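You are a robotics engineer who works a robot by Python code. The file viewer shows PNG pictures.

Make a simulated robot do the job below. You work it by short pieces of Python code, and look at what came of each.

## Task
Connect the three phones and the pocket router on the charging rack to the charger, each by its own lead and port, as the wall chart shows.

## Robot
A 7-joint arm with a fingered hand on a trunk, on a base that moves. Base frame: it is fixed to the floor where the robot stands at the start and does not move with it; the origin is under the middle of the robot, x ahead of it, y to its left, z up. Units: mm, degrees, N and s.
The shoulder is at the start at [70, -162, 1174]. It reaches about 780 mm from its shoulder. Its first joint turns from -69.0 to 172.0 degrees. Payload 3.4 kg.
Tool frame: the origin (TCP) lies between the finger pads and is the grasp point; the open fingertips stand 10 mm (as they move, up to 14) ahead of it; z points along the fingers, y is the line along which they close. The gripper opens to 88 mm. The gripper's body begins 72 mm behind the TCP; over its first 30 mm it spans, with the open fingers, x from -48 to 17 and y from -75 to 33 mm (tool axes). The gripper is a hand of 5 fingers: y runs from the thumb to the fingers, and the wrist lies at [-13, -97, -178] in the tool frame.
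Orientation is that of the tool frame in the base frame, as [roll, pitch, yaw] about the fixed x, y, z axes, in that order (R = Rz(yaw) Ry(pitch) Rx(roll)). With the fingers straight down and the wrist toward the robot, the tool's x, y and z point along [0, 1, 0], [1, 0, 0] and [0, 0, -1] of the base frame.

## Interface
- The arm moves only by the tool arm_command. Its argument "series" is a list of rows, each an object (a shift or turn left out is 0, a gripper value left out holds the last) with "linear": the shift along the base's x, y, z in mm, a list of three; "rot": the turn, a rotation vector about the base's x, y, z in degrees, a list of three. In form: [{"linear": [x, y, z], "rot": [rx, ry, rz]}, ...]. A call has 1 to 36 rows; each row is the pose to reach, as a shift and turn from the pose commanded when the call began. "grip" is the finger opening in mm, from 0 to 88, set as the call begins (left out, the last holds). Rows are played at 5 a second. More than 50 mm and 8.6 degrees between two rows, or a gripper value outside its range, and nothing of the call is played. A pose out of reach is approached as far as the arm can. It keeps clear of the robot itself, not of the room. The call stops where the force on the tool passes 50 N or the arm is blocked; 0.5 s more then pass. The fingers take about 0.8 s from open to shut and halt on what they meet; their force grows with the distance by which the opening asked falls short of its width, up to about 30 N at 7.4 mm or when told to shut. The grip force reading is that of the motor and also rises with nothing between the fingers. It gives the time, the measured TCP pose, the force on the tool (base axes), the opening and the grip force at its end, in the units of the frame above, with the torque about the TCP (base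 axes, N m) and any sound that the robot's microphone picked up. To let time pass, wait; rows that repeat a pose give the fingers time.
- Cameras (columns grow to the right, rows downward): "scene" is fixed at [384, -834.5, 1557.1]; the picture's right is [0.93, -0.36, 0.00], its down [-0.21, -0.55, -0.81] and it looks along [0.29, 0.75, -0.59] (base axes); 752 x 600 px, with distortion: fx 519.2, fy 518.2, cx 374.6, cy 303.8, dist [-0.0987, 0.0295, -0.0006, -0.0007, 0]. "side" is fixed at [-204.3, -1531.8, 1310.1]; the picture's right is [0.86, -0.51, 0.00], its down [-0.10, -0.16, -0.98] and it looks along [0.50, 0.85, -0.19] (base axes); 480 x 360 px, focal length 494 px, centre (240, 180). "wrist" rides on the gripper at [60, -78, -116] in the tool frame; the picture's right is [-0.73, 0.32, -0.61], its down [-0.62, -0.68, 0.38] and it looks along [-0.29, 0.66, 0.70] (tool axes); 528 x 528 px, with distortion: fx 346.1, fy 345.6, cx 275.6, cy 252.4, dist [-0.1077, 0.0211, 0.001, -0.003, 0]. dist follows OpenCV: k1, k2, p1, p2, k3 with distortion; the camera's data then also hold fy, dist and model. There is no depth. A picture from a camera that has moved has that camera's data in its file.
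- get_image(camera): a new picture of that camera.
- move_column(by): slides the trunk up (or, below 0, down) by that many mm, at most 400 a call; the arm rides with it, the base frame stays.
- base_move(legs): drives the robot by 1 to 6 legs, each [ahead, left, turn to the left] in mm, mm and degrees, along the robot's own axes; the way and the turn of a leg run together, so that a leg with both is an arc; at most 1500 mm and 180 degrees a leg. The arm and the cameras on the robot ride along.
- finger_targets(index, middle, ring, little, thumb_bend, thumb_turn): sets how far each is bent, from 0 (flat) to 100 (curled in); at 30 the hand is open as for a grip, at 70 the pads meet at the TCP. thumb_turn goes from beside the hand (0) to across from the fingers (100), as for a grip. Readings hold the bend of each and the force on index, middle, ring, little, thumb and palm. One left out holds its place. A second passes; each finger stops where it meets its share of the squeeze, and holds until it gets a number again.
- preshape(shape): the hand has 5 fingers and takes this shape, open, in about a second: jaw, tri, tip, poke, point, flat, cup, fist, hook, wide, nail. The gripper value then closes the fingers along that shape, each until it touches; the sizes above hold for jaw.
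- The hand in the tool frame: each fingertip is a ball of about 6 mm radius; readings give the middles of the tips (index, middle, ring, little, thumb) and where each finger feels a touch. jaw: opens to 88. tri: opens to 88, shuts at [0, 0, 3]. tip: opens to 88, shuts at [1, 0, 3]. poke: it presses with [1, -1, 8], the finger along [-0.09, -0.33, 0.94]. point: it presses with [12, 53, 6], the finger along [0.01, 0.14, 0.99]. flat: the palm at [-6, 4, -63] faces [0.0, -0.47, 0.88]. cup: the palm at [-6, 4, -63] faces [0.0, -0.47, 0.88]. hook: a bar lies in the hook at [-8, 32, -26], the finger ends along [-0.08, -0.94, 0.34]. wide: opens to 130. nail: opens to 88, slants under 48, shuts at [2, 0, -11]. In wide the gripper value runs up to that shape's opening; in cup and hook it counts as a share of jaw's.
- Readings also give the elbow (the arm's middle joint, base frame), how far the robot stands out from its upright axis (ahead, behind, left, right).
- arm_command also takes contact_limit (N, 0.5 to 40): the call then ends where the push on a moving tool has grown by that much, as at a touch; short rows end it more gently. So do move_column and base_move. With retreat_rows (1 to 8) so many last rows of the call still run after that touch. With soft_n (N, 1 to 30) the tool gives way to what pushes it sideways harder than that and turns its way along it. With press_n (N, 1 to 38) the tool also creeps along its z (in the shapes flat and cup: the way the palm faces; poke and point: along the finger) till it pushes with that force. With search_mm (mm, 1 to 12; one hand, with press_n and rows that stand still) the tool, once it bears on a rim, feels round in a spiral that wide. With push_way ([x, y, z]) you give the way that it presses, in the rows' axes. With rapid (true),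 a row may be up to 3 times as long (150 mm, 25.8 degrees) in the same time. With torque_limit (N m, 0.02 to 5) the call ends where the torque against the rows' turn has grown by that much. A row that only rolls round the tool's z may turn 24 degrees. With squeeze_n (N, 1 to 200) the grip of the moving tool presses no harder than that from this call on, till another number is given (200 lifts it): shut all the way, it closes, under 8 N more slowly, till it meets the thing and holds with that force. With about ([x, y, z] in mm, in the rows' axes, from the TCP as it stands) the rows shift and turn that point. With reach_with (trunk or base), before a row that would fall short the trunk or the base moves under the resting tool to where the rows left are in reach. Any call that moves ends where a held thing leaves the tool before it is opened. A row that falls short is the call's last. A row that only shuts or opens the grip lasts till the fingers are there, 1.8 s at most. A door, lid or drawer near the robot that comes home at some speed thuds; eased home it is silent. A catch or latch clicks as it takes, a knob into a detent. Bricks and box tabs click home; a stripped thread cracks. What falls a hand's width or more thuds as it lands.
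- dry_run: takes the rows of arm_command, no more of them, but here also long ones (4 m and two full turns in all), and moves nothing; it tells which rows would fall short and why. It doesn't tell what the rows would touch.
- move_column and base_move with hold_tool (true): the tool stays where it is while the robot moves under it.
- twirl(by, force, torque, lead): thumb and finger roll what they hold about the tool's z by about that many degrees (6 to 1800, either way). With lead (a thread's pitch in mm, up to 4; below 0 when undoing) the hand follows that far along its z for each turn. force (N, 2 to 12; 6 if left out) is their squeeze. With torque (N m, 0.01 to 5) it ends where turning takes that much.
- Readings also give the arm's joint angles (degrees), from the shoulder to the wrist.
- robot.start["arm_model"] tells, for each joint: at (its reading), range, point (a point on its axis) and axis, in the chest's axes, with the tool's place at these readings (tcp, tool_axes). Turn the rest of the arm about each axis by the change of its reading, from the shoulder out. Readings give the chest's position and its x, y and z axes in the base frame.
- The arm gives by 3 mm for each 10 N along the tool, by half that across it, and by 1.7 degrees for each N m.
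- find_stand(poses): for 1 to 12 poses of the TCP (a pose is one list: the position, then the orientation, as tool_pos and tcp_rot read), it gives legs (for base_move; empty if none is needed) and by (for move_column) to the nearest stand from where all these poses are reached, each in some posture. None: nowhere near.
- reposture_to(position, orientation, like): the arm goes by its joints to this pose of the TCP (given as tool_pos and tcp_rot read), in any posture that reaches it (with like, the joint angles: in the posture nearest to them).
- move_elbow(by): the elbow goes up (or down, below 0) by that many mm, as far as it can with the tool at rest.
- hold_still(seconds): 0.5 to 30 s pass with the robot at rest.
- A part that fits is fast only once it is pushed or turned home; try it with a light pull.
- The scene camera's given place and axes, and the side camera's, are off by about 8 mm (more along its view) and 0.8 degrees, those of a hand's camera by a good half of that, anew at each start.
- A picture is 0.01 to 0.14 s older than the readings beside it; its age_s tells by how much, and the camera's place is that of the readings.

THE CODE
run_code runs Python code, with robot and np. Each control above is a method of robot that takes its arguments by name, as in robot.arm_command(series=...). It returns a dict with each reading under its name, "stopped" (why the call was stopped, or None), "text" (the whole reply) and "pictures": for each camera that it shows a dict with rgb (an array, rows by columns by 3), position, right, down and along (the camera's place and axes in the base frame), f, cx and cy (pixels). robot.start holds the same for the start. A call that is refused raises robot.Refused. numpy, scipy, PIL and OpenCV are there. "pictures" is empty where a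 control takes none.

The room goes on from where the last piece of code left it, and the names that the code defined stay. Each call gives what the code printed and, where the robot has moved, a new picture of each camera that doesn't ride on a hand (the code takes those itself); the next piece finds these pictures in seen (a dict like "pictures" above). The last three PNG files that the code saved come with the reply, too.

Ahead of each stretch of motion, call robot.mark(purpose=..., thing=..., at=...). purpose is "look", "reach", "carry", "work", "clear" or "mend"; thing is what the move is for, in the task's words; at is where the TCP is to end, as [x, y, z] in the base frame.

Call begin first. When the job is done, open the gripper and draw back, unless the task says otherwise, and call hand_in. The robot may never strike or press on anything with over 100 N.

Request:
begin()

```text
The code runs in /workdir/runs/start0.
time: 0.0
tool_pos: [245.7, 119.1, 1186.5]
tcp_rot: [179.9, -0.1, 90.1]
ft_force: [-0.5, 0.1, 0.8]
torque: [-0.03, 0.0, 0.0]
gripper_width: 87.3
finger_force: 0.0
shape: jaw
bend: [30.0, 30.0, 30.0, 30.0, 30.0, 97.0]
finger forces: [0.0, 0.0, 0.0, 0.0, 0.0, 0.1]
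fingertips: [[4.8, 49.1, 1.7], [-9.2, 50.2, 3.4], [-22.9, 50.2, 0.0], [-36.3, 48.6, -16.7], [0.3, -50.2, 0.4]]
joint angles: [152.4, 0.1, -86.1, 119.6, -65.8, 80.8, -61.6]
elbow: [210.8, -135.3, 1451.0]
trunk travel left (down, up): [-660.0, 280.0]
robot x, y, heading: [0.3, 1.3, -0.0]
stands out: [310.0, 261.0, 261.0, 261.0]
chest position: [-0.3, -1.3, 1173.4]
chest axes: [[1.0, 0.0, -0.0001], [0.0, 1.0, 0.0005], [0.0001, -0.0005, 1.0]]
at 0 s; pictures: scene, side
```

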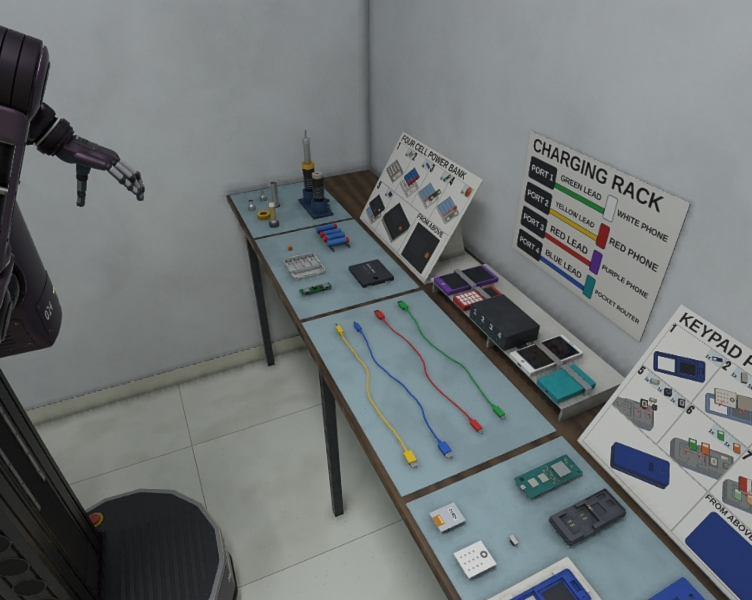

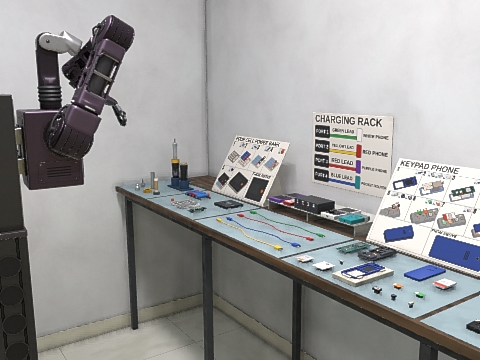

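```python
import numpy as np, cv2
from PIL import Image
print(robot.start.keys())
for k,v in robot.start['pictures'].items():
    print(k,{a:(b if a!='rgb' else b.shape) for a,b in v.items()})
print(robot.start['arm_model'])
S=robot.start['pictures']
im=S['scene']['rgb']
Image.fromarray(im[230:440,410:630]).resize((1320,1260),Image.BICUBIC).save('a.png')
Image.fromarray(im[280:490,310:530]).resize((1320,1260),Image.BICUBIC).save('b.png')
w=robot.get_image(camera='wrist')
print(w.keys())
Image.fromarray(w['pictures']['wrist']['rgb']).save('c.png')
print({a:(b if a!='rgb' else b.shape) for a,b in w['pictures']['wrist'].items()})
```

```text
dict_keys(['stopped', 'text', 'time', 'tool_pos', 'tcp_rot', 'ft_force', 'torque', 'gripper_width', 'finger_force', 'shape', 'bend', 'finger forces', 'fingertips', 'joint angles', 'elbow', 'trunk travel left (down, up)', 'robot x, y, heading', 'stands out', 'chest position', 'chest axes', 'pictures', 'arm_model'])
scene {'position': array([ 384. , -834.5, 1557.1]), 'right': array([ 0.9339, -0.3576,  0.    ]), 'down': array([-0.212 , -0.5536, -0.8053]), 'along': array([ 0.288 ,  0.7521, -0.5928]), 'f': 519.2, 'cx': 374.6, 'cy': 303.8, 'fy': 518.2, 'dist': array([-0.0987,  0.0295, -0.0006, -0.0007,  0.    ]), 'model': 'radial', 'age_s': 0.082, 'rgb': (600, 752, 3)}
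wrist {'position': array([ 168.5,  180.4, 1302.9]), 'right': array([ 0.3236, -0.7274,  0.6052]), 'down': array([-0.6815, -0.6228, -0.3843]), 'along': array([ 0.6564, -0.2881, -0.6973]), 'f': 346.1, 'cx': 275.6, 'cy': 252.4, 'fy': 345.6, 'dist': array([-0.1077,  0.0211,  0.001 , -0.003 ,  0.    ]), 'model': 'radial', 'age_s': 0.039, 'rgb': (528, 528, 3)}
side {'position': array([ -204.3, -1531.8,  1310.1]), 'right': array([ 0.8614, -0.508 ,  0.    ]), 'down': array([-0.0965, -0.1636, -0.9818]), 'along': array([ 0.4988,  0.8457, -0.1899]), 'f': 494.5, 'cx': 240.0, 'cy': 180.0, 'age_s': 0.076, 'rgb': (360, 480, 3)}
{'at': [152.45, 0.13, -86.14, 119.63, -65.85, 80.78, -61.61], 'range': [[-66.0, 170.0], [-23.0, 147.0], [-147.0, 147.0], [2.0, 144.0], [-164.0, 164.0], [-81.0, 81.0], [-172.0, 172.0]], 'point': [[69.9, -94.5, 0.1], [69.9, -161.1, 0.1], [112.8, -161.2, 82.3], [211.1, -133.2, 274.9], [198.4, -46.6, 263.1], [148.8, 107.5, 190.3], [181.8, 107.6, 146.4]], 'axis': [[0.0, -1.0, 0.0005], [0.8866, -0.0002, -0.4625], [0.4625, -0.0018, 0.8866], [-0.8847, -0.0671, 0.4613], [-0.2796, 0.8682, -0.41], [-0.7023, -0.4761, -0.5292], [0.6014, 0.0009, -0.799]], 'slides': [False, False, False, False, False, False, False], 'tcp': [245.5, 120.3, 12.5], 'tool_axes': [[-0.0012, 1.0, 0.0002], [1.0, 0.0012, -0.0006], [-0.0006, 0.0002, -1.0]]}
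dict_keys(['stopped', 'text', 'taken', 'pictures'])
{'position': array([ 168.5,  180.4, 1302.9]), 'right': array([ 0.3236, -0.7274,  0.6052]), 'down': array([-0.6815, -0.6228, -0.3843]), 'along': array([ 0.6564, -0.2881, -0.6973]), 'f': 346.1, 'cx': 275.6, 'cy': 252.4, 'fy': 345.6, 'dist': array([-0.1077,  0.0211,  0.001 , -0.003 ,  0.    ]), 'model': 'radial', 'age_s': 0.039, 'rgb': (528, 528, 3)}
at 0 s; pictures: a.png, b.png, c.png
```

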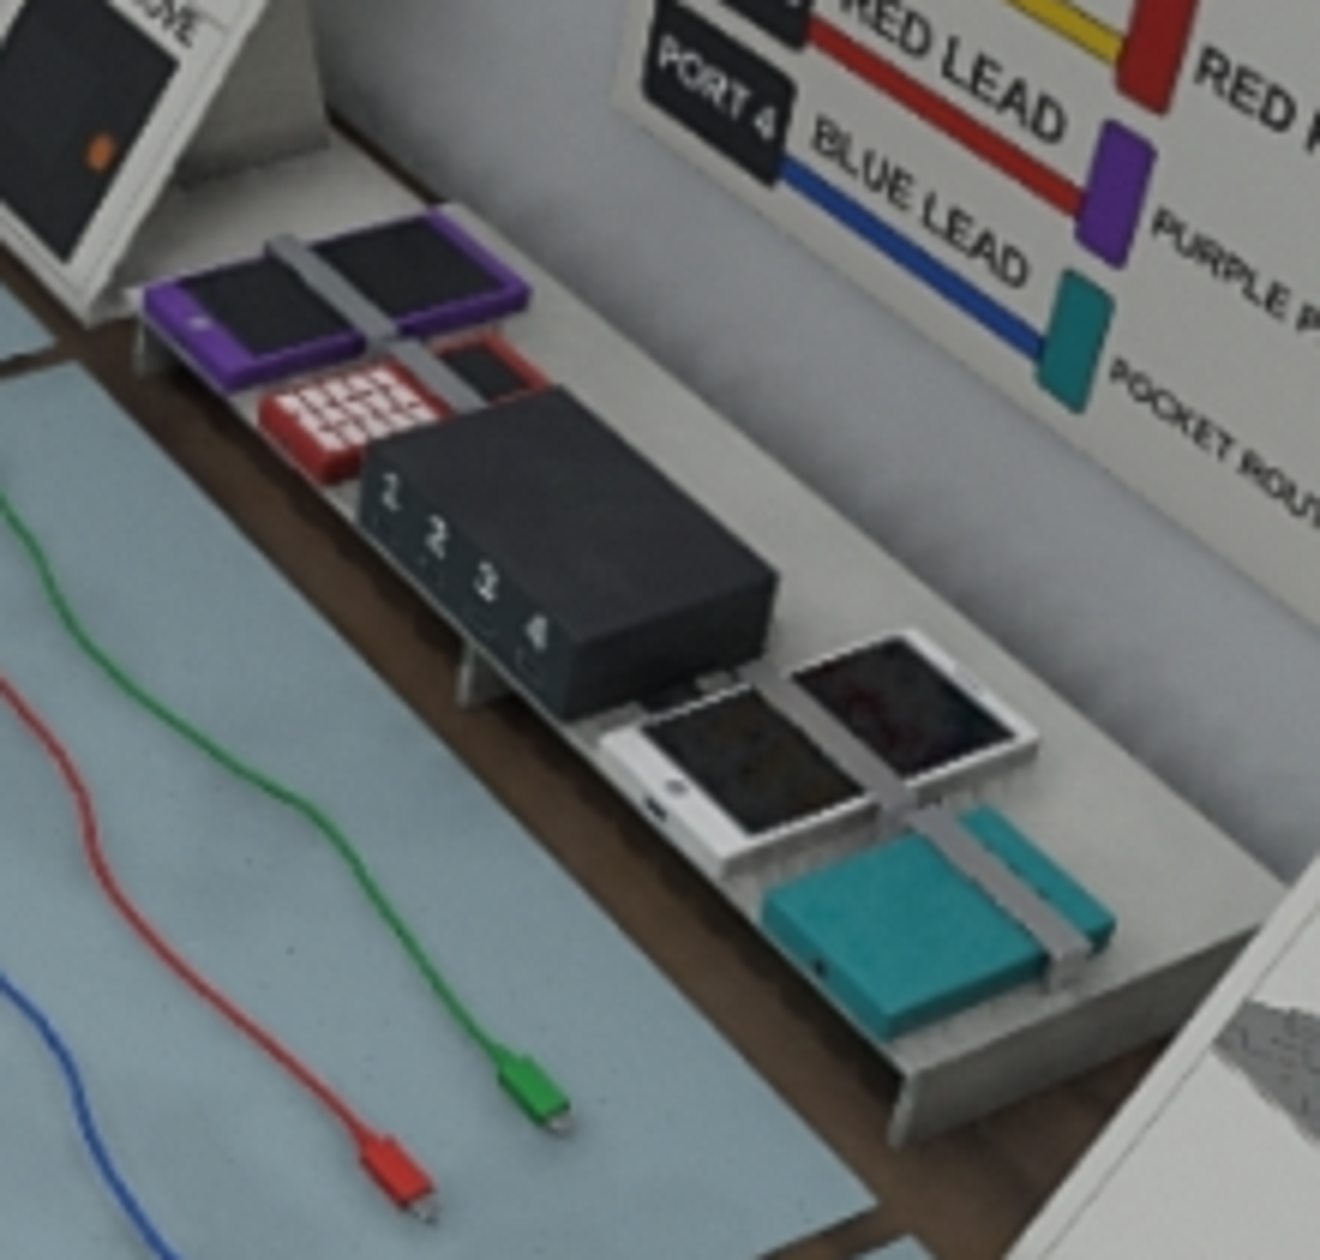

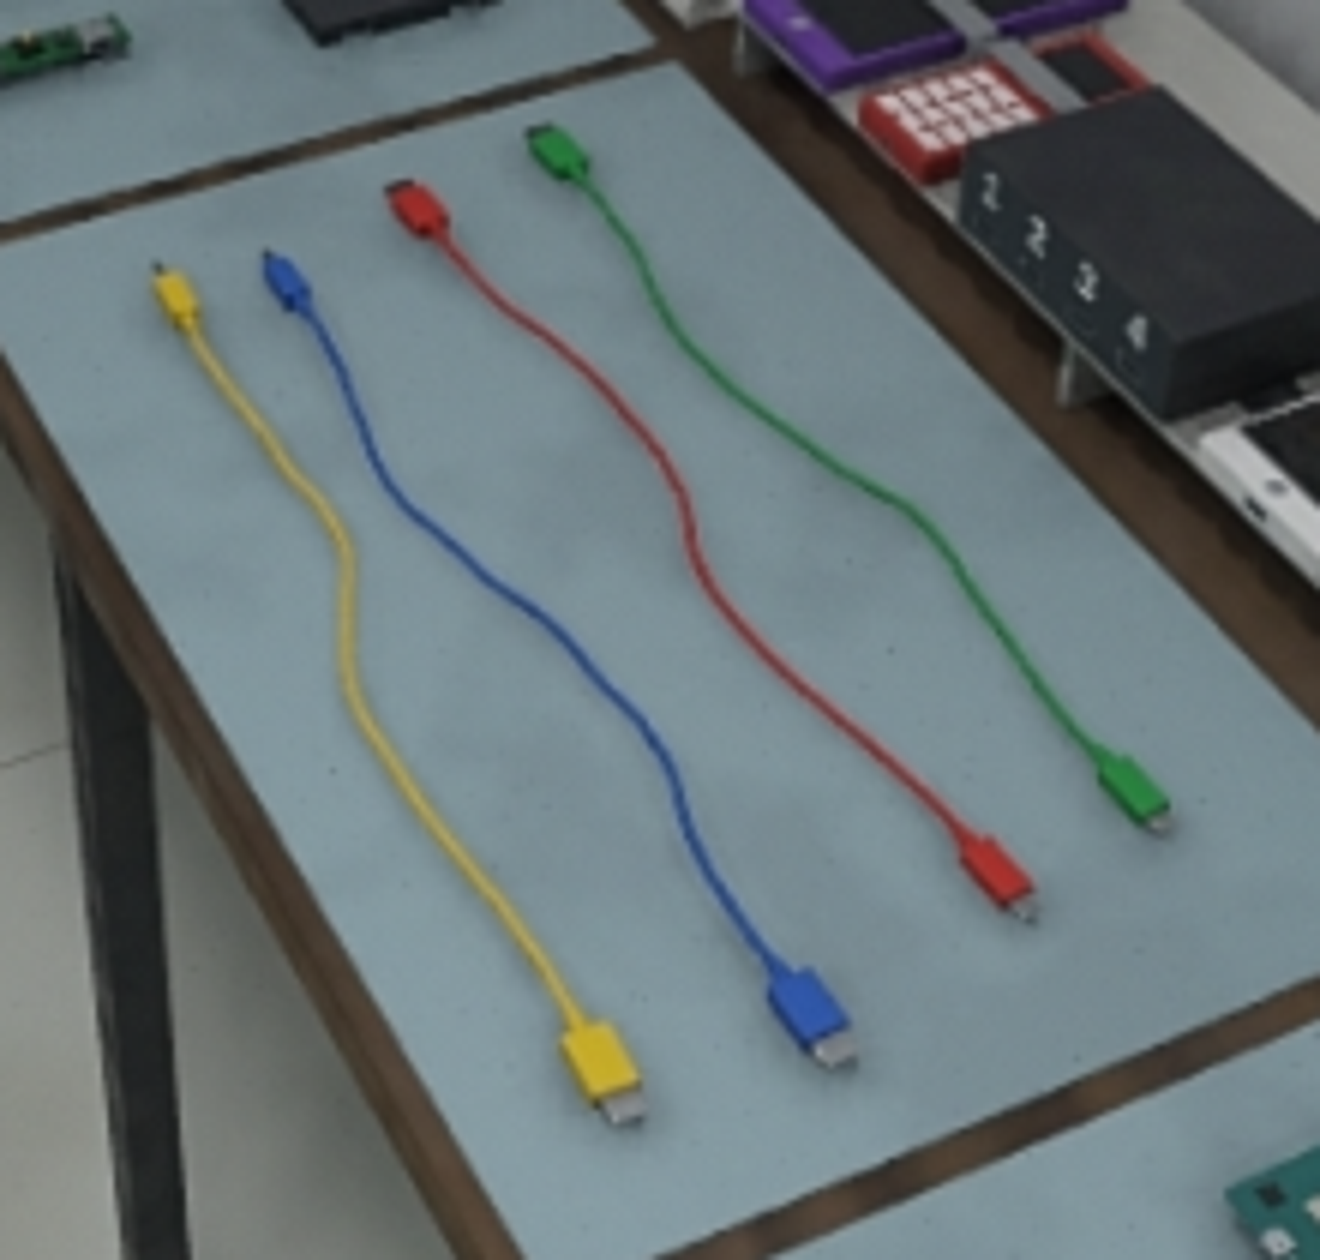

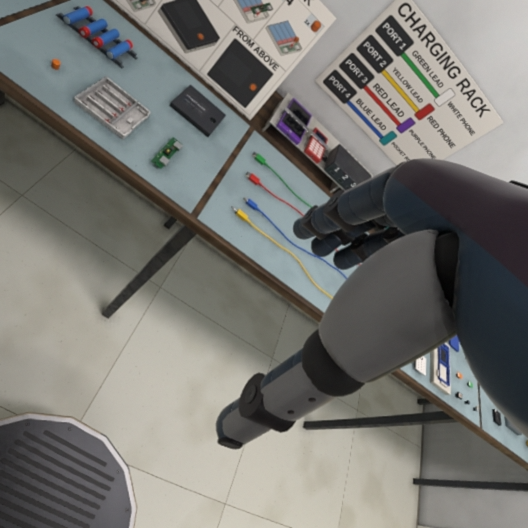

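```python
from scipy.spatial.transform import Rotation as Rot
from scipy.optimize import least_squares
np.set_printoptions(precision=2,suppress=True,linewidth=160)
def KD(c):
    K=np.array([[c['f'],0,c['cx']],[0,c.get('fy',c['f']),c['cy']],[0,0,1.]])
    return K,np.array(c.get('dist',np.zeros(5)),float)
def CR(c): return np.array([c['right'],c['down'],c['along']],float)
def ray(c,uv):
    K,D=KD(c)
    p=cv2.undistortPointsIter(np.array(uv,float).reshape(1,1,2),K,D,None,None,(3,100,1e-9))[0,0]
    d=CR(c).T@np.array([p[0],p[1],1]); return np.array(c['position'],float),d/np.linalg.norm(d)
def proj(c,P):
    K,D=KD(c); P=np.atleast_2d(np.array(P,float))
    q=(P-c['position'])@CR(c).T
    return cv2.projectPoints(q,np.zeros(3),np.zeros(3),K,D)[0][:,0].squeeze()
def onz(c,uv,z):
    o,d=ray(c,uv); return o+d*(z-o[2])/d[2]
def onplane(c,uv,p,n):
    o,d=ray(c,uv); n=np.array(n,float); return o+d*((np.array(p)-o)@n)/(d@n)
def tri(obs):
    A=np.zeros((3,3));b=np.zeros(3);rs=[ray(c,uv) for c,uv in obs]
    for o,d in rs:
        M=np.eye(3)-np.outer(d,d);A+=M;b+=M@o
    P=np.linalg.solve(A,b)
    return P,[round(float(np.linalg.norm(np.cross(P-o,d))),1) for o,d in rs]
def crop(c,box,s,name,grid=20,gain=1.0,gamma=1.0,marks=None):
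    im=c['rgb'] if isinstance(c,dict) else c
    x0,y0,x1,y1=box
    a=im[y0:y1,x0:x1].astype(np.float32)
    a=np.clip(255*(a*gain/255)**gamma,0,255).astype(np.uint8)
    a=cv2.resize(a,None,fx=s,fy=s,interpolation=cv2.INTER_CUBIC)
    if grid:
        for x in range((x0+grid-1)//grid*grid,x1,grid):
            X=int((x-x0+.5)*s); cv2.line(a,(X,0),(X,10),(255,255,0),1); cv2.putText(a,str(x),(X-12,24),0,.45,(255,255,0),1)
        for y in range((y0+grid-1)//grid*grid,y1,grid):
            Y=int((y-y0+.5)*s); cv2.line(a,(0,Y),(10,Y),(255,255,0),1); cv2.putText(a,str(y),(12,Y+4),0,.45,(255,255,0),1)
    if marks is not None:
        for m in np.atleast_2d(marks):
            cv2.drawMarker(a,(int((m[0]-x0+.5)*s),int((m[1]-y0+.5)*s)),(255,0,255),cv2.MARKER_CROSS,9,1)
    Image.fromarray(a).save(name)
def avg(cam,n=8):
    ps=[robot.get_image(camera=cam)['pictures'][cam] for i in range(n)]
    c=dict(ps[-1]); c['rgb']=np.mean([p['rgb'].astype(np.float32) for p in ps],0).round().astype(np.uint8); return c
sc0=avg('scene',12); sd0=avg('side',12); w0=avg('wrist',8)
crop(sd0,(200,180,380,270),8,'a.png',10)
crop(w0,(220,80,380,240),8,'b.png',10)
crop(sc0,(425,255,605,425),8,'c.png',10,gamma=0.7)
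```

```text
at 0 s; pictures: a.png, b.png, c.png
```

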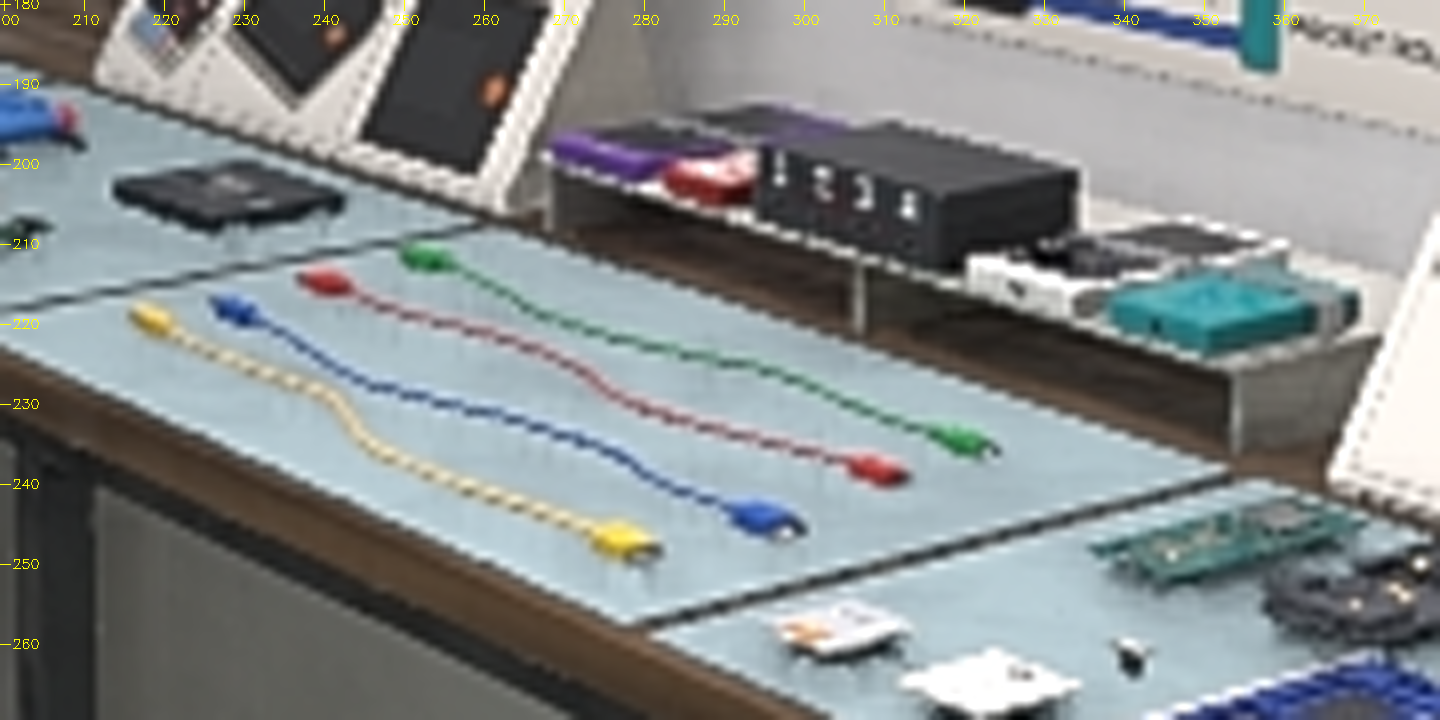

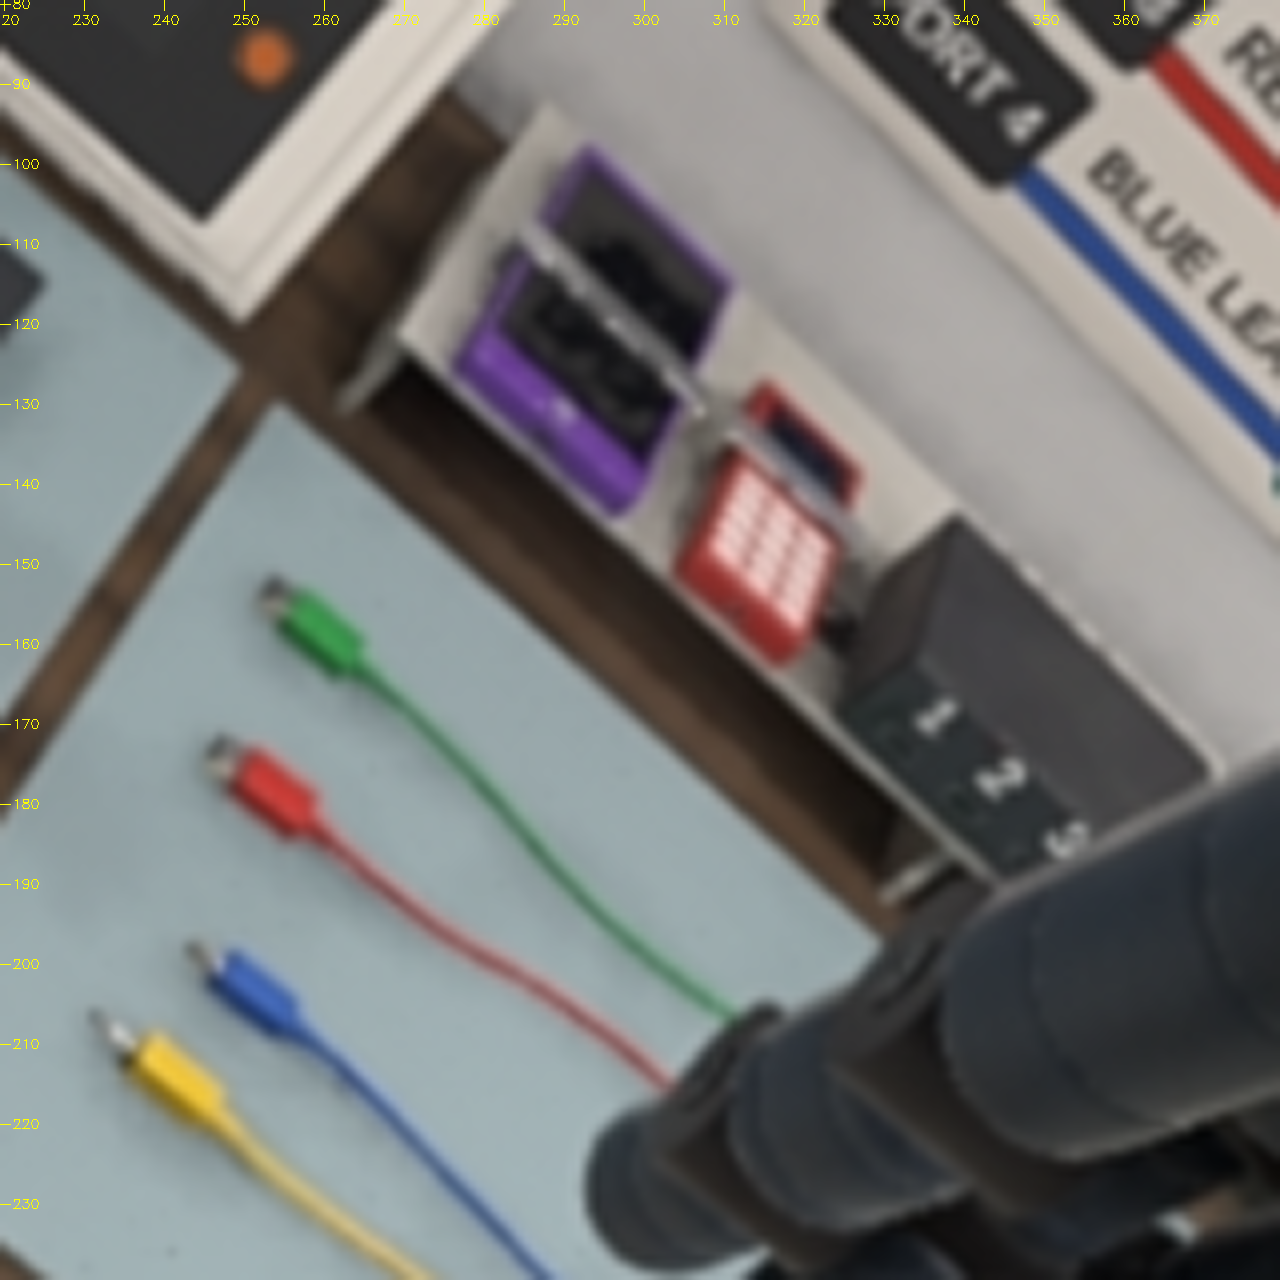

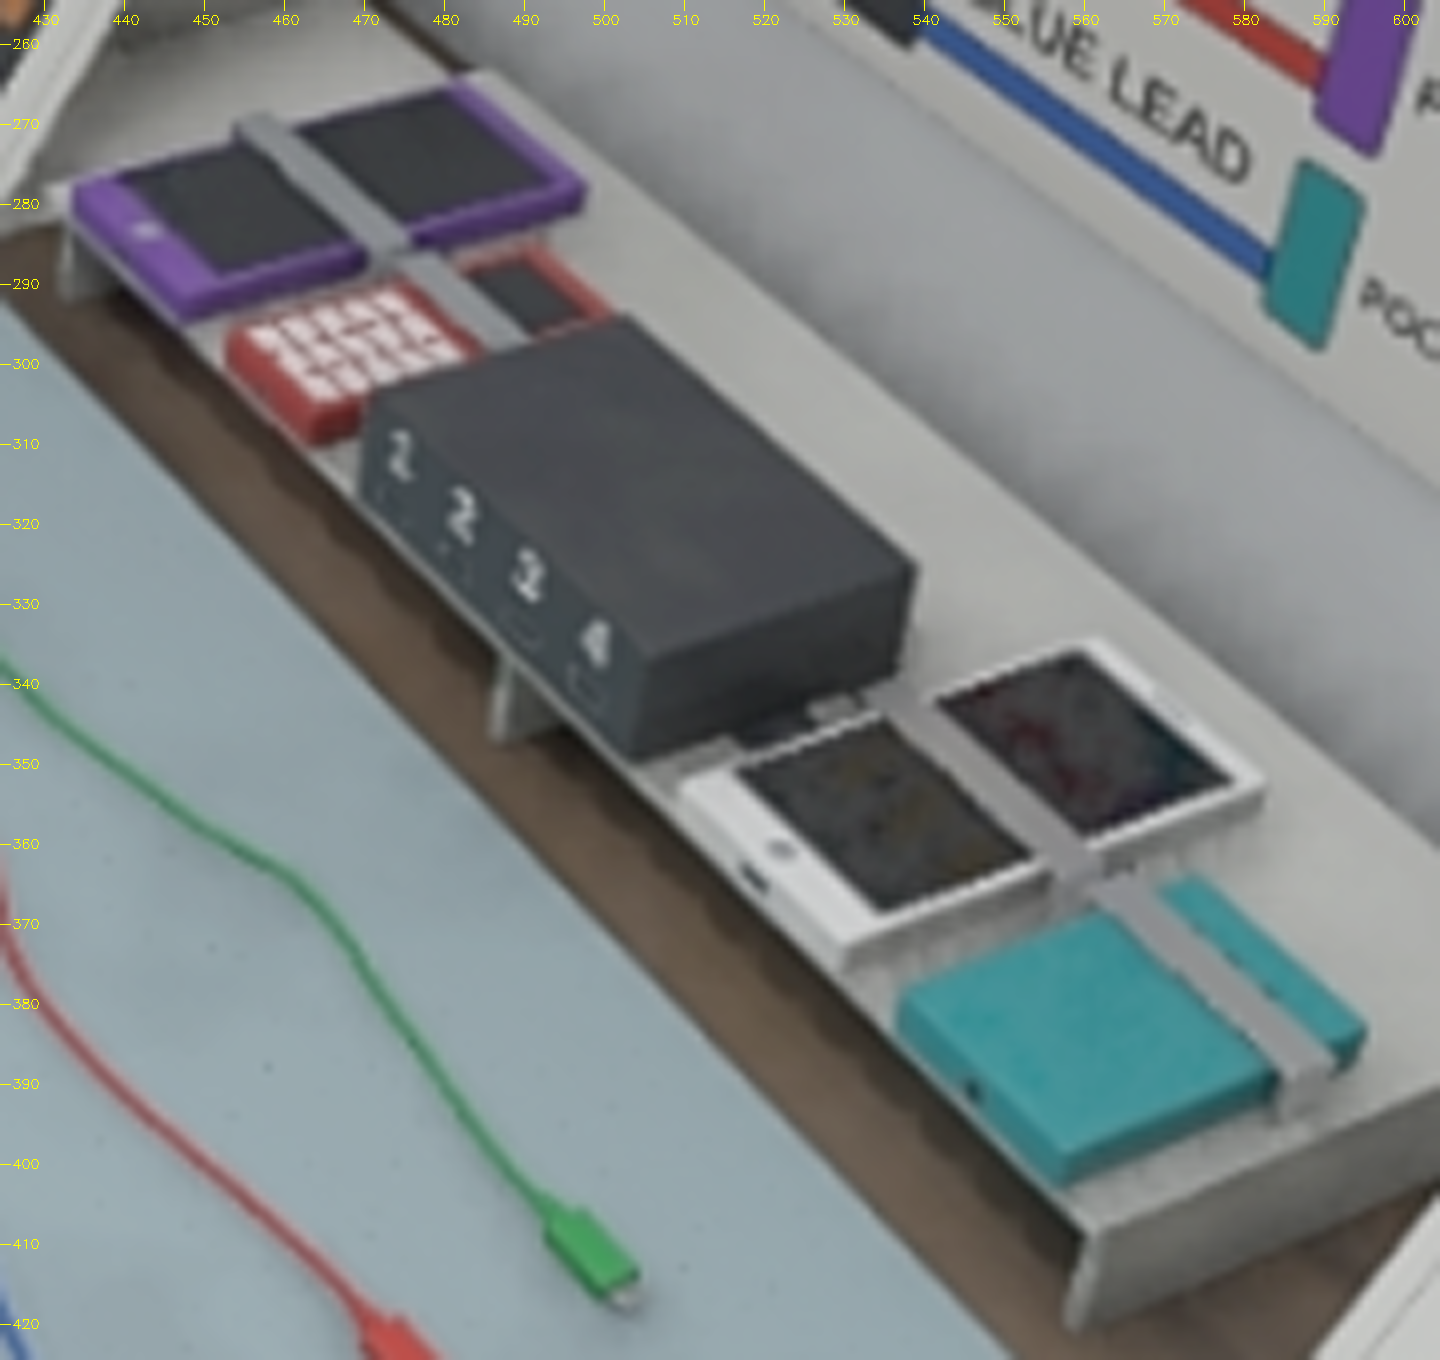

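```python
def cp(x0,y0,s,X,Y): return (x0+X/s-.5,y0+Y/s-.5)
sdp=lambda X,Y:cp(200,180,8,X,Y); wp=lambda X,Y:cp(220,80,8,X,Y); scp=lambda X,Y:cp(425,255,8,X,Y); scb=lambda X,Y:cp(310,280,6,X,Y)
pts={
'gA':[(sc0,scb(558,153)),(sd0,sdp(426,257)),(w0,wp(320,635))],
'rA':[(sc0,scb(420,208)),(sd0,sdp(328,282)),(w0,wp(273,795))],
'bS':[(sc0,scb(287,281)),(sd0,sdp(236,311)),(w0,wp(254,995))],
'yS':[(sc0,scb(177,295)),(sd0,sdp(152,319)),(w0,wp(177,1077))],
'gS':[(sc0,scb(1134,791)),(sd0,sdp(962,439))],
'rS':[(sc0,scb(997,872)),(sd0,sdp(872,469))],
'bA':[(sc0,scb(808,1007)),(sd0,sdp(760,517))],
'yA':[(sc0,scb(602,1060)),(sd0,sdp(620,539))],
'n1':[(sc0,scp(400,455)),(sd0,sdp(779,170)),(w0,wp(936,718))],
'n2':[(sc0,scp(462,517)),(sd0,sdp(822,182)),(w0,wp(1000,778))],
'n3':[(sc0,scp(528,577)),(sd0,sdp(864,192))],
'n4':[(sc0,scp(596,644)),(sd0,sdp(908,205))],
'wport':[(sc0,scp(753,877)),(sd0,sdp(1017,289))],
'rport':[(sc0,scp(975,1090)),(sd0,sdp(1158,327))],
'pbtn':[(sc0,scp(147,230)),(w0,wp(564,408))],
'rackR':[(sc0,scp(1094,1234)),(sd0,sdp(1235,372))],
'rackRb':[(sc0,scp(1073,1328)),(sd0,sdp(1237,452))],
'rackL':[(sc0,scp(76,215)),(sd0,sdp(548,158)),(w0,wp(400,335))],
'rackLb':[(sc0,scp(66,298)),(sd0,sdp(548,232)),(w0,wp(342,408))],
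'matFL':[(sc0,scb(676,62)),(sd0,sdp(487,226)),(w0,wp(278,401))],
'chTR':[(sc0,scp(648,655)),(sd0,sdp(945,192))],
'chTRb':[(sc0,scp(917,566)),(sd0,sdp(1078,170))],
}
for k,v in pts.items(): print(k,*tri(v), '| sc+w', tri([v[0],v[2]]) if len(v)==3 else '')
```

```text
gA [822.96 109.22 802.57] [11.3, 3.1, 8.6] | sc+w (array([824.23, 109.89, 799.37]), [9.8, 9.8])
rA [756.31  94.13 802.16] [10.8, 3.1, 8.1] | sc+w (array([757.25,  94.77, 799.08]), [9.3, 9.3])
bS [690.55  68.61 802.48] [10.7, 3.1, 8.1] | sc+w (array([691.8 ,  69.1 , 798.99]), [9.2, 9.2])
yS [647.89  74.25 803.42] [10.8, 2.9, 8.4] | sc+w (array([648.93,  74.72, 800.16]), [9.5, 9.5])
gS [ 837.31 -298.03  816.56] [3.2, 3.2] | sc+w 
rS [ 780.58 -310.2   815.83] [3.5, 3.5] | sc+w 
bA [ 704.07 -335.08  815.24] [2.6, 2.6] | sc+w 
yA [ 639.78 -330.9   815.87] [2.5, 2.5] | sc+w 
n1 [923.09 -52.73 869.34] [10.2, 2.9, 8.1] | sc+w (array([925.64, -52.99, 866.53]), [9.0, 9.0])
n2 [925.8  -82.57 868.99] [10.7, 3.1, 8.4] | sc+w (array([928.34, -82.86, 865.97]), [9.3, 9.3])
n3 [ 908.69 -136.2   880.16] [1.6, 1.6] | sc+w 
n4 [ 910.52 -166.22  880.19] [1.9, 1.9] | sc+w 
wport [ 917.58 -234.65  855.86] [2.0, 2.0] | sc+w 
rport [ 923.96 -318.08  857.83] [2.0, 2.0] | sc+w 
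pbtn [924.75  96.9  849.71] [10.6, 10.6] | sc+w 
rackR [ 930.05 -359.01  847.53] [2.3, 2.3] | sc+w 
rackRb [ 934.64 -357.67  811.78] [2.4, 2.4] | sc+w 
rackL [922.75 145.61 831.5 ] [15.1, 6.3, 9.6] | sc+w (array([927.46, 146.93, 824.73]), [11.9, 11.9])
rackLb [922.62 144.52 796.03] [12.2, 2.5, 10.5] | sc+w (array([925.2 , 144.89, 793.17]), [11.2, 11.2])
matFL [897.67 160.99 798.36] [12.6, 4.4, 10.4] | sc+w (array([902.58, 161.39, 793.96]), [11.1, 11.1])
chTR [ 914.04 -185.29  889.9 ] [0.4, 0.4] | sc+w 
chTRb [1000.22 -177.65  888.13] [1.5, 1.5] | sc+w
at 0 s; pictures: none, as the robot has not moved
```

```python
print('legs',onz(sc0,(338,513),0),onz(sc0,(270,365),0),onz(w0,(106,315),0),onz(w0,(304,424),0),onz(sd0,(134,328),0),onz(sd0,(297,357),0))
for uv in [(227,196),(300,330),(398,500),(452,598)]: print('edge',onz(sc0,uv,805))
for uv in [(0,82),(100,160),(190,220),(320,312),(450,430)]: print('edge w',onz(w0,uv,795))
AM=robot.start['arm_model']
q0=np.array(AM['at']); PT=np.array(AM['point']); AX=np.array(AM['axis']); AX/=np.linalg.norm(AX,axis=1)[:,None]
RNG=np.array(AM['range']); T0=np.array(AM['tcp']); R0=np.array(AM['tool_axes']).T
def fk(q,full=False):
    R=np.eye(3);t=np.zeros(3);P=[]
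    for i in range(7):
        P.append(R@PT[i]+t)
        Ri=Rot.from_rotvec(AX[i]*np.radians(q[i]-q0[i])).as_matrix()
        t=t+R@(PT[i]-Ri@PT[i]);R=R@Ri
    return (R@T0+t,R@R0,np.array(P)) if full else (R@T0+t,R@R0)
def E(rpy): return Rot.from_euler('xyz',rpy,degrees=True).as_matrix()
def Rz(a): return Rot.from_euler('z',a,degrees=True).as_matrix()
def rpy(R): return Rot.from_matrix(R).as_euler('xyz',degrees=True)
def ik(p,R,stand,qi,w=0.02):
    bx,by,h,cz=stand
    pl=Rz(-h)@(np.array(p,float)-[bx,by,cz]);Rl=Rz(-h)@R
    mid=RNG.mean(1);half=(RNG[:,1]-RNG[:,0])/2
    def f(q):
        a,b=fk(q)
        return np.r_[a-pl,200*Rot.from_matrix(b@Rl.T).as_rotvec(),w*50*((q-mid)/half)**3]
    r=least_squares(f,np.clip(qi,RNG[:,0]+.1,RNG[:,1]-.1),bounds=(RNG[:,0],RNG[:,1]),max_nfev=60)
    return r.x,np.linalg.norm(r.fun[:6]),np.min(np.minimum(r.x-RNG[:,0],RNG[:,1]-r.x))
print(fk(np.zeros(7),True))
for nm,p,y in [('gA',[824,108,805],90),('port1',[895,-53,850],0),('gS',[845,-288,805],-90),('white',[895,-215,845],0),('purple',[895,97,845],0),('yA',[640,-320,805],-90),('yS',[648,74,805],90)]:
    r=robot.find_stand(poses=[list(p)+[180,0,y]]); print(nm,r['text'] if isinstance(r,dict) else r)
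crop(sc0,(0,0,752,600),2,'a.png',50,gamma=0.7)
```

```text
legs [610.12  93.45  -0.  ] [550.76 881.68   0.  ] [614.84 133.65   0.  ] [ 689.28 -852.97    0.  ] [568.28 920.87   0.  ] [1159.6   231.51    0.  ]
edge [497.91 890.91 805.  ]
edge [553.5   86.05 805.  ]
edge [ 591.83 -398.62  805.  ]
edge [ 601.11 -572.31  805.  ]
edge w [540.94 520.37 795.  ]
edge w [546.55 328.65 795.  ]
edge w [569.23 150.09 795.  ]
edge w [ 598.1 -182.5  795. ]
edge w [ 568.96 -708.09  795.  ]
(array([  40.13, -148.84, -770.04]), array([[-0. ,  0.8, -0.6],
       [ 1. , -0. , -0. ],
       [-0. , -0.6, -0.8]]), array([[  69.9 ,  -94.5 ,    0.1 ],
       [  69.88, -161.1 ,    0.16],
       [  69.87, -161.08,  -92.56],
       [  98.33, -161.2 , -308.73],
       [  69.77, -161.22, -392.31],
       [  69.8 , -161.31, -569.81],
       [  69.74, -161.35, -624.73]]))
gA legs: [[300.0, 75.0, 0.0]]
by: 0.0
port1 legs: [[300.0, 75.0, 0.0], [0.0, 0.0, 30.0]]
by: -100.0
gS legs: [[450.0, -150.0, 0.0]]
by: -100.0
white legs: [[375.0, -75.0, 0.0]]
by: -100.0
purple legs: [[375.0, 375.0, 0.0]]
by: -100.0
yA legs: [[225.0, -75.0, 0.0]]
by: -100.0
yS legs: [[150.0, 0.0, 0.0]]
by: 0.0
at 0 s; pictures: scene, side, a.png
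```

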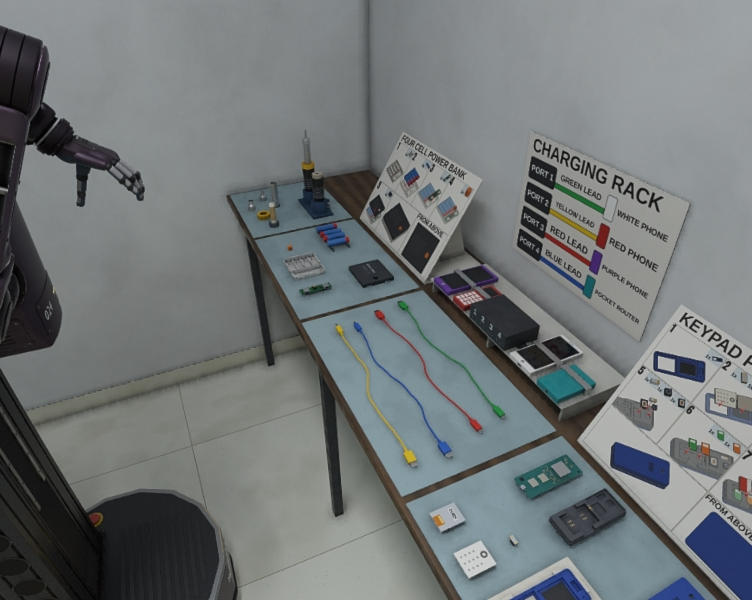

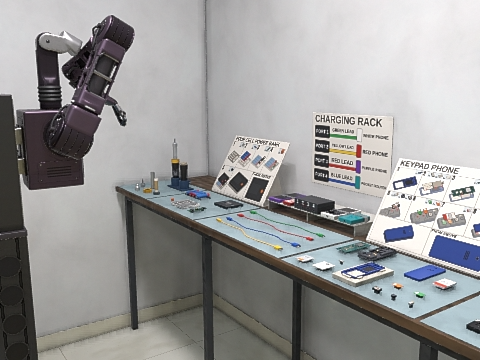

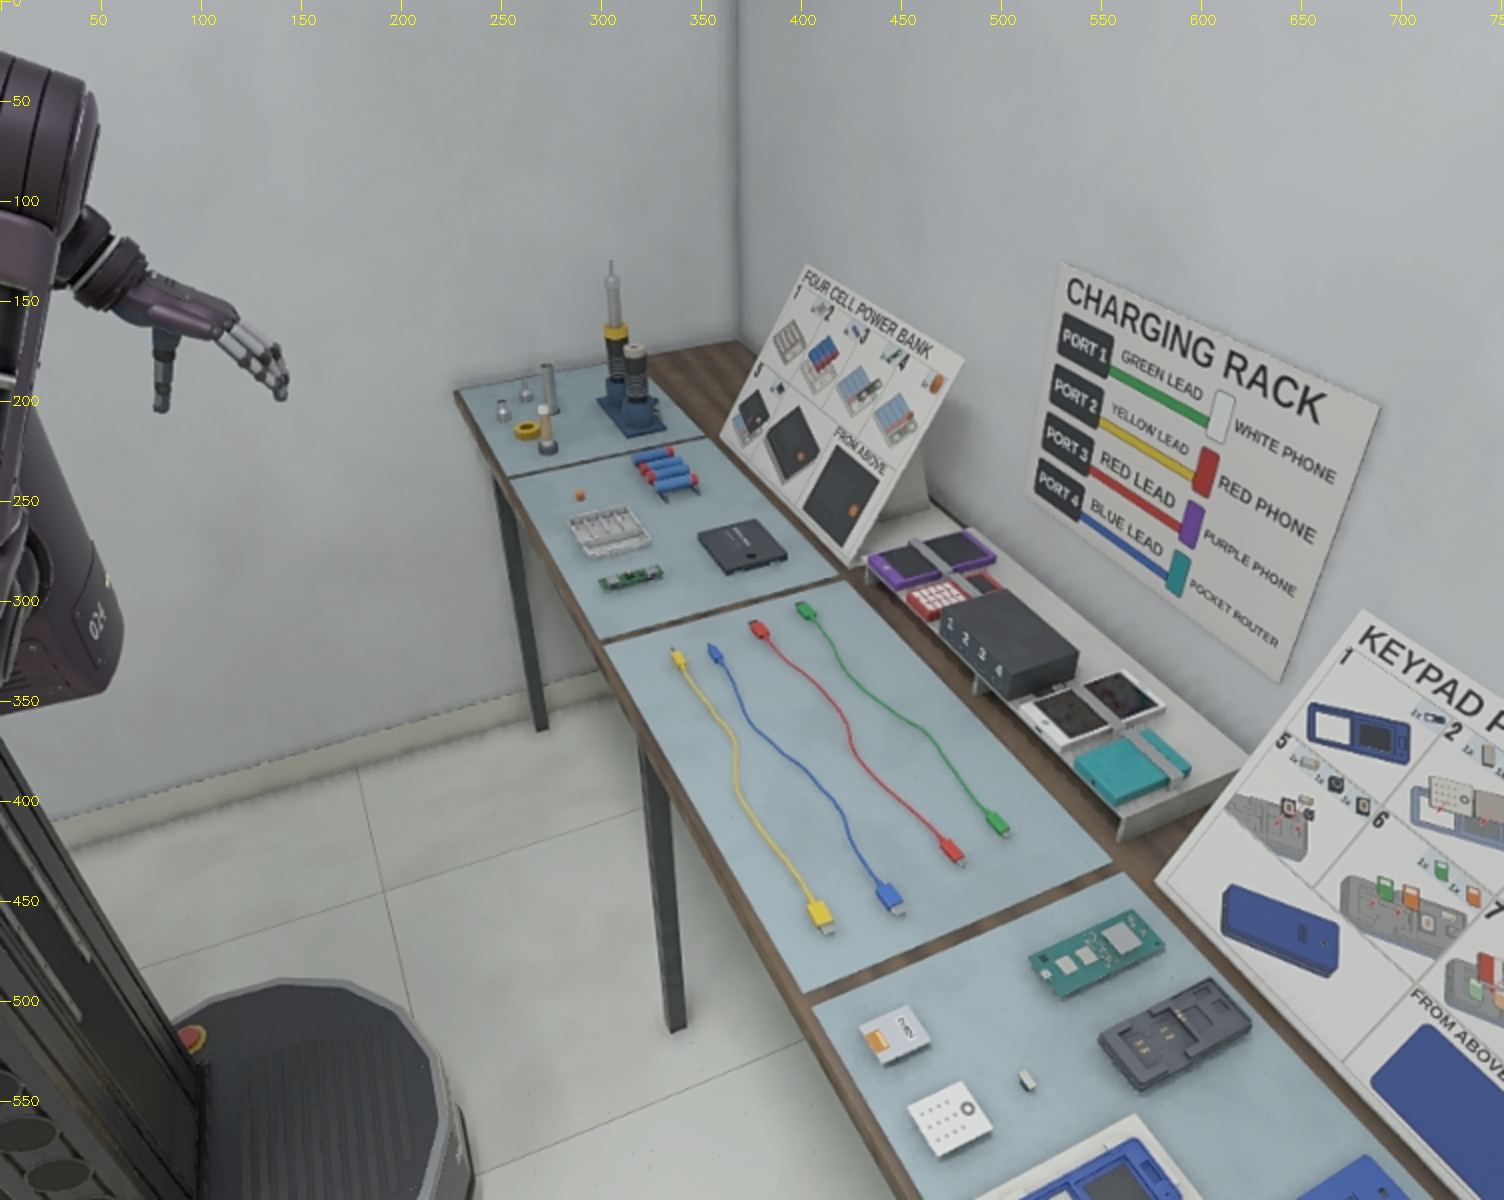

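```python
def axes_at(q):
    R=np.eye(3);A=[]
    for i in range(7):
        A.append(R@AX[i]); R=R@Rot.from_rotvec(AX[i]*np.radians(q[i]-q0[i])).as_matrix()
    return np.array(A)
A0=axes_at(np.zeros(7)); print(A0)
tcp0,Rt0,P0=fk(np.zeros(7),True)
SH=np.array([69.9,-161.1,0.1]); W0=P0[5]; E0=P0[3]
wt=Rt0.T@(W0-tcp0); print(wt)
q4s=np.linspace(2,144,300)
wv=np.array([E0+Rot.from_rotvec(A0[3]*np.radians(a)).apply(W0-E0)-SH for a in q4s]); wl=np.linalg.norm(wv,axis=1)
print(wl[[0,10,20,30,50,100,-1]])
```

```text
[[ 0. -1.  0.]
 [-1.  0. -0.]
 [ 0. -0. -1.]
 [-0. -1.  0.]
 [-0. -0. -1.]
 [-0. -1.  0.]
 [ 0. -0. -1.]]
[ -12.59  -96.8  -177.76]
[570.82 572.28 572.77 572.28 568.37 541.79 234.72]
at 0 s; pictures: none, as the robot has not moved
```

```python
PHI=np.radians(np.arange(0,360,4))
def ikall(p,R,stand,phi=PHI):
    bx,by,h,cz=stand
    pl=Rz(-h)@(np.array(p,float)-[bx,by,cz]);Rl=Rz(-h)@R
    d=pl+Rl@wt-SH; L=np.linalg.norm(d)
    if L>wl[20] or L<wl[-1]: return None
    q4=np.interp(-L,-wl[20:],q4s[20:])
    R4=Rot.from_rotvec([0,-np.radians(q4),0]); w=E0+R4.apply(W0-E0)-SH
    u=d/L; wn=w/np.linalg.norm(w); ax=np.cross(wn,u)
    Ra=Rot.from_rotvec(ax/np.linalg.norm(ax)*np.arccos(np.clip(wn@u,-1,1)))
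    Rs=Rot.from_rotvec(phi[:,None]*u)*Ra
    e=-Rs.as_euler('YXZ',degrees=True)
    Rw=(Rs*R4).inv()*Rot.from_matrix(Rl@Rt0.T)
    g=-Rw.as_euler('ZYZ',degrees=True)
    wrap=lambda a:(a+180)%360-180
    out=[];el=Rs.apply(E0-SH)+SH
    el=el@Rz(h).T+[bx,by,cz]
    for sb in (0,1):
        ee=e if sb==0 else wrap(np.c_[e[:,0]+180,180-e[:,1],e[:,2]+180])
        for wb in (0,1):
            gg=g if wb==0 else wrap(np.c_[g[:,0]+180,-g[:,1],g[:,2]+180])
            out.append(np.c_[ee,np.full(len(phi),q4),gg])
    Q=np.array(out) # 4 x n x 7
    M=np.minimum(Q-RNG[:,0],RNG[:,1]-Q); M[:,:,3]=np.minimum(M[:,:,3]-10,40)
    return Q,M.min(2),el
def best(p,R,stand):
    r=ikall(p,R,stand)
    if r is None: return -99,None
    Q,M,el=r; i=np.unravel_index(M.argmax(),M.shape); return M[i],Q[i],i,el[i[1]]
print(best([245.7,119.1,1186.5],E([180,0,90]),(0,0,0,1173.4)))
poses={'gA':([824,108,805],96),'p1':([897,-53,850],4),'gS':([845,-288,805],-76),'white':([908,-215,845],4),'rA':([757,95,805],96),'rS':([785,-300,805],-76),'purple':([885,97,845],4),
'bS':([691,69,805],96),'router':([914,-298,845],4),'bA':([705,-325,805],-76),'p4':([903,-143,850],4),'yS':([648,74,805],96),'redph':([890,20,845],4),'yA':([640,-320,805],-76)}
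import itertools,time
t=time.time();res=[]
for bx,by,h,cz in itertools.product([360,400,440,480],[-300,-240,-180,-120,-60],[0,30,45,60,75,90],[1100,1175,1250,1325]):
    if np.hypot(bx-615,by-115)<320: continue
    ms=[]
    for k,(p,y) in poses.items():
        ms.append(best(p,E([180,0,y]),(bx,by,h,cz))[0])
        if ms[-1]<-10: break
    res.append((min(ms),bx,by,h,cz,np.round(ms)))
res.sort(key=lambda r:-r[0])
for r in res[:25]: print(r)
print(time.time()-t)
```

```text
(np.float64(8.49873667480557), array([161.5 ,   0.37, -93.11, 119.71, 119.8 , -71.53, 113.43]), (np.int64(0), np.int64(50)), array([ 169.32, -134.71, 1466.09]))
(np.float64(13.043841096495981), 360, -120, 60, 1325, array([20., 21., 22., 30., 16., 33., 14., 14., 32., 40., 25., 13., 19., 37.]))
(np.float64(12.494035187399916), 360, -120, 75, 1325, array([20., 28., 21., 34., 16., 37., 21., 15., 40., 40., 29., 12., 26., 40.]))
(np.float64(10.330903396599837), 360, -180, 90, 1325, array([21., 24., 18., 40., 16., 35., 15., 12., 40., 40., 33., 10., 22., 40.]))
(np.float64(8.353806684626164), 360, -180, 75, 1325, array([20., 27., 25., 29., 16., 39.,  8., 12., 38., 40., 28., 10., 22., 35.]))
(np.float64(8.195721818678127), 400, -180, 75, 1325, array([17., 23., 35., 27., 13., 40., 16., 10., 36., 39., 26.,  8., 23., 30.]))
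(np.float64(7.443544763440887), 400, -180, 90, 1325, array([18., 24., 31., 40., 13., 40., 19., 11., 40., 40., 33.,  7., 23., 36.]))
(np.float64(6.6926136608370825), 440, -180, 60, 1325, array([14., 10., 34., 17., 11., 40., 11.,  8., 22., 30., 13.,  7.,  9., 23.]))
(np.float64(6.444735221146203), 400, -240, 90, 1325, array([20., 23., 33., 35., 13., 40.,  9.,  9., 40., 40., 24.,  6., 21., 30.]))
(np.float64(5.449035200814421), 440, -180, 75, 1325, array([15., 18., 40., 25., 11., 40., 18.,  9., 33., 34., 21.,  5., 17., 26.]))
(np.float64(5.207988765921897), 440, -180, 90, 1325, array([15., 25., 40., 36., 11., 40., 21.,  8., 40., 40., 31.,  5., 24., 32.]))
(np.float64(5.033883755753948), 360, -120, 45, 1250, array([13.,  9., 13., 19.,  7., 16.,  8.,  7., 27., 23., 13.,  5.,  6., 14.]))
(np.float64(4.966210660685988), 360, -120, 60, 1250, array([11., 19., 18., 30.,  8., 32., 15.,  7., 33., 31., 24.,  5., 16., 20.]))
(np.float64(4.6318946622031305), 440, -240, 90, 1325, array([16., 24., 40., 33., 10., 40., 14.,  7., 37., 34., 24.,  5., 22., 26.]))
(np.float64(4.392634607765359), 480, -180, 75, 1325, array([12., 14., 40., 21.,  9., 37., 14.,  6., 28., 29., 17.,  4., 12., 24.]))
(np.float64(4.113676673430849), 480, -180, 60, 1325, array([12.,  9., 39., 13.,  8., 34.,  6.,  7., 19., 25., 11.,  4.,  9., 20.]))
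(np.float64(3.9114214577434865), 440, -240, 75, 1325, array([15., 17., 40., 23., 10., 40.,  6.,  7., 27., 29., 20.,  4., 18., 22.]))
(np.float64(3.7854078051668694), 480, -300, 90, 1325, array([16., 23., 40., 25., 10., 35.,  4.,  6., 29., 25., 23.,  6., 18., 19.]))
(np.float64(3.730320452393471), 480, -180, 90, 1325, array([12., 22., 40., 28.,  9., 40., 22.,  6., 32., 35., 28.,  4., 21., 29.]))
(np.float64(2.8423367532409998), 360, -180, 60, 1250, array([13., 17., 17., 26.,  7., 12.,  4.,  4., 32., 26., 21.,  3., 16., 15.]))
(np.float64(2.819215108238268), 440, -300, 90, 1250, array([12., 24., 39., 26.,  7., 27.,  6.,  4., 23., 14., 27.,  3., 19.,  6.]))
(np.float64(2.6865839746353686), 360, -180, 90, 1250, array([19., 26., 25., 40., 11., 37., 19.,  4., 40., 37., 37.,  3., 24., 26.]))
(np.float64(2.430765006024899), 360, -180, 75, 1250, array([13., 28., 18., 30.,  7., 40., 15.,  5., 39., 30., 31.,  2., 24.,  3.]))
(np.float64(2.3824895664944847), 480, -240, 90, 1325, array([13., 22., 40., 29.,  9., 38., 17.,  5., 30., 29., 23.,  2., 23., 23.]))
(np.float64(2.310017800581079), 480, -240, 75, 1325, array([12., 13., 40., 18.,  8., 34., 11.,  4., 24., 25., 15.,  2., 14., 19.]))
(np.float64(2.1305905101488634), 360, -120, 90, 1250, array([19., 34., 20., 40., 10., 33., 23.,  4., 28., 39., 38.,  2., 26., 34.]))
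6.473573923110962
at 0 s; pictures: none, as the robot has not moved
```

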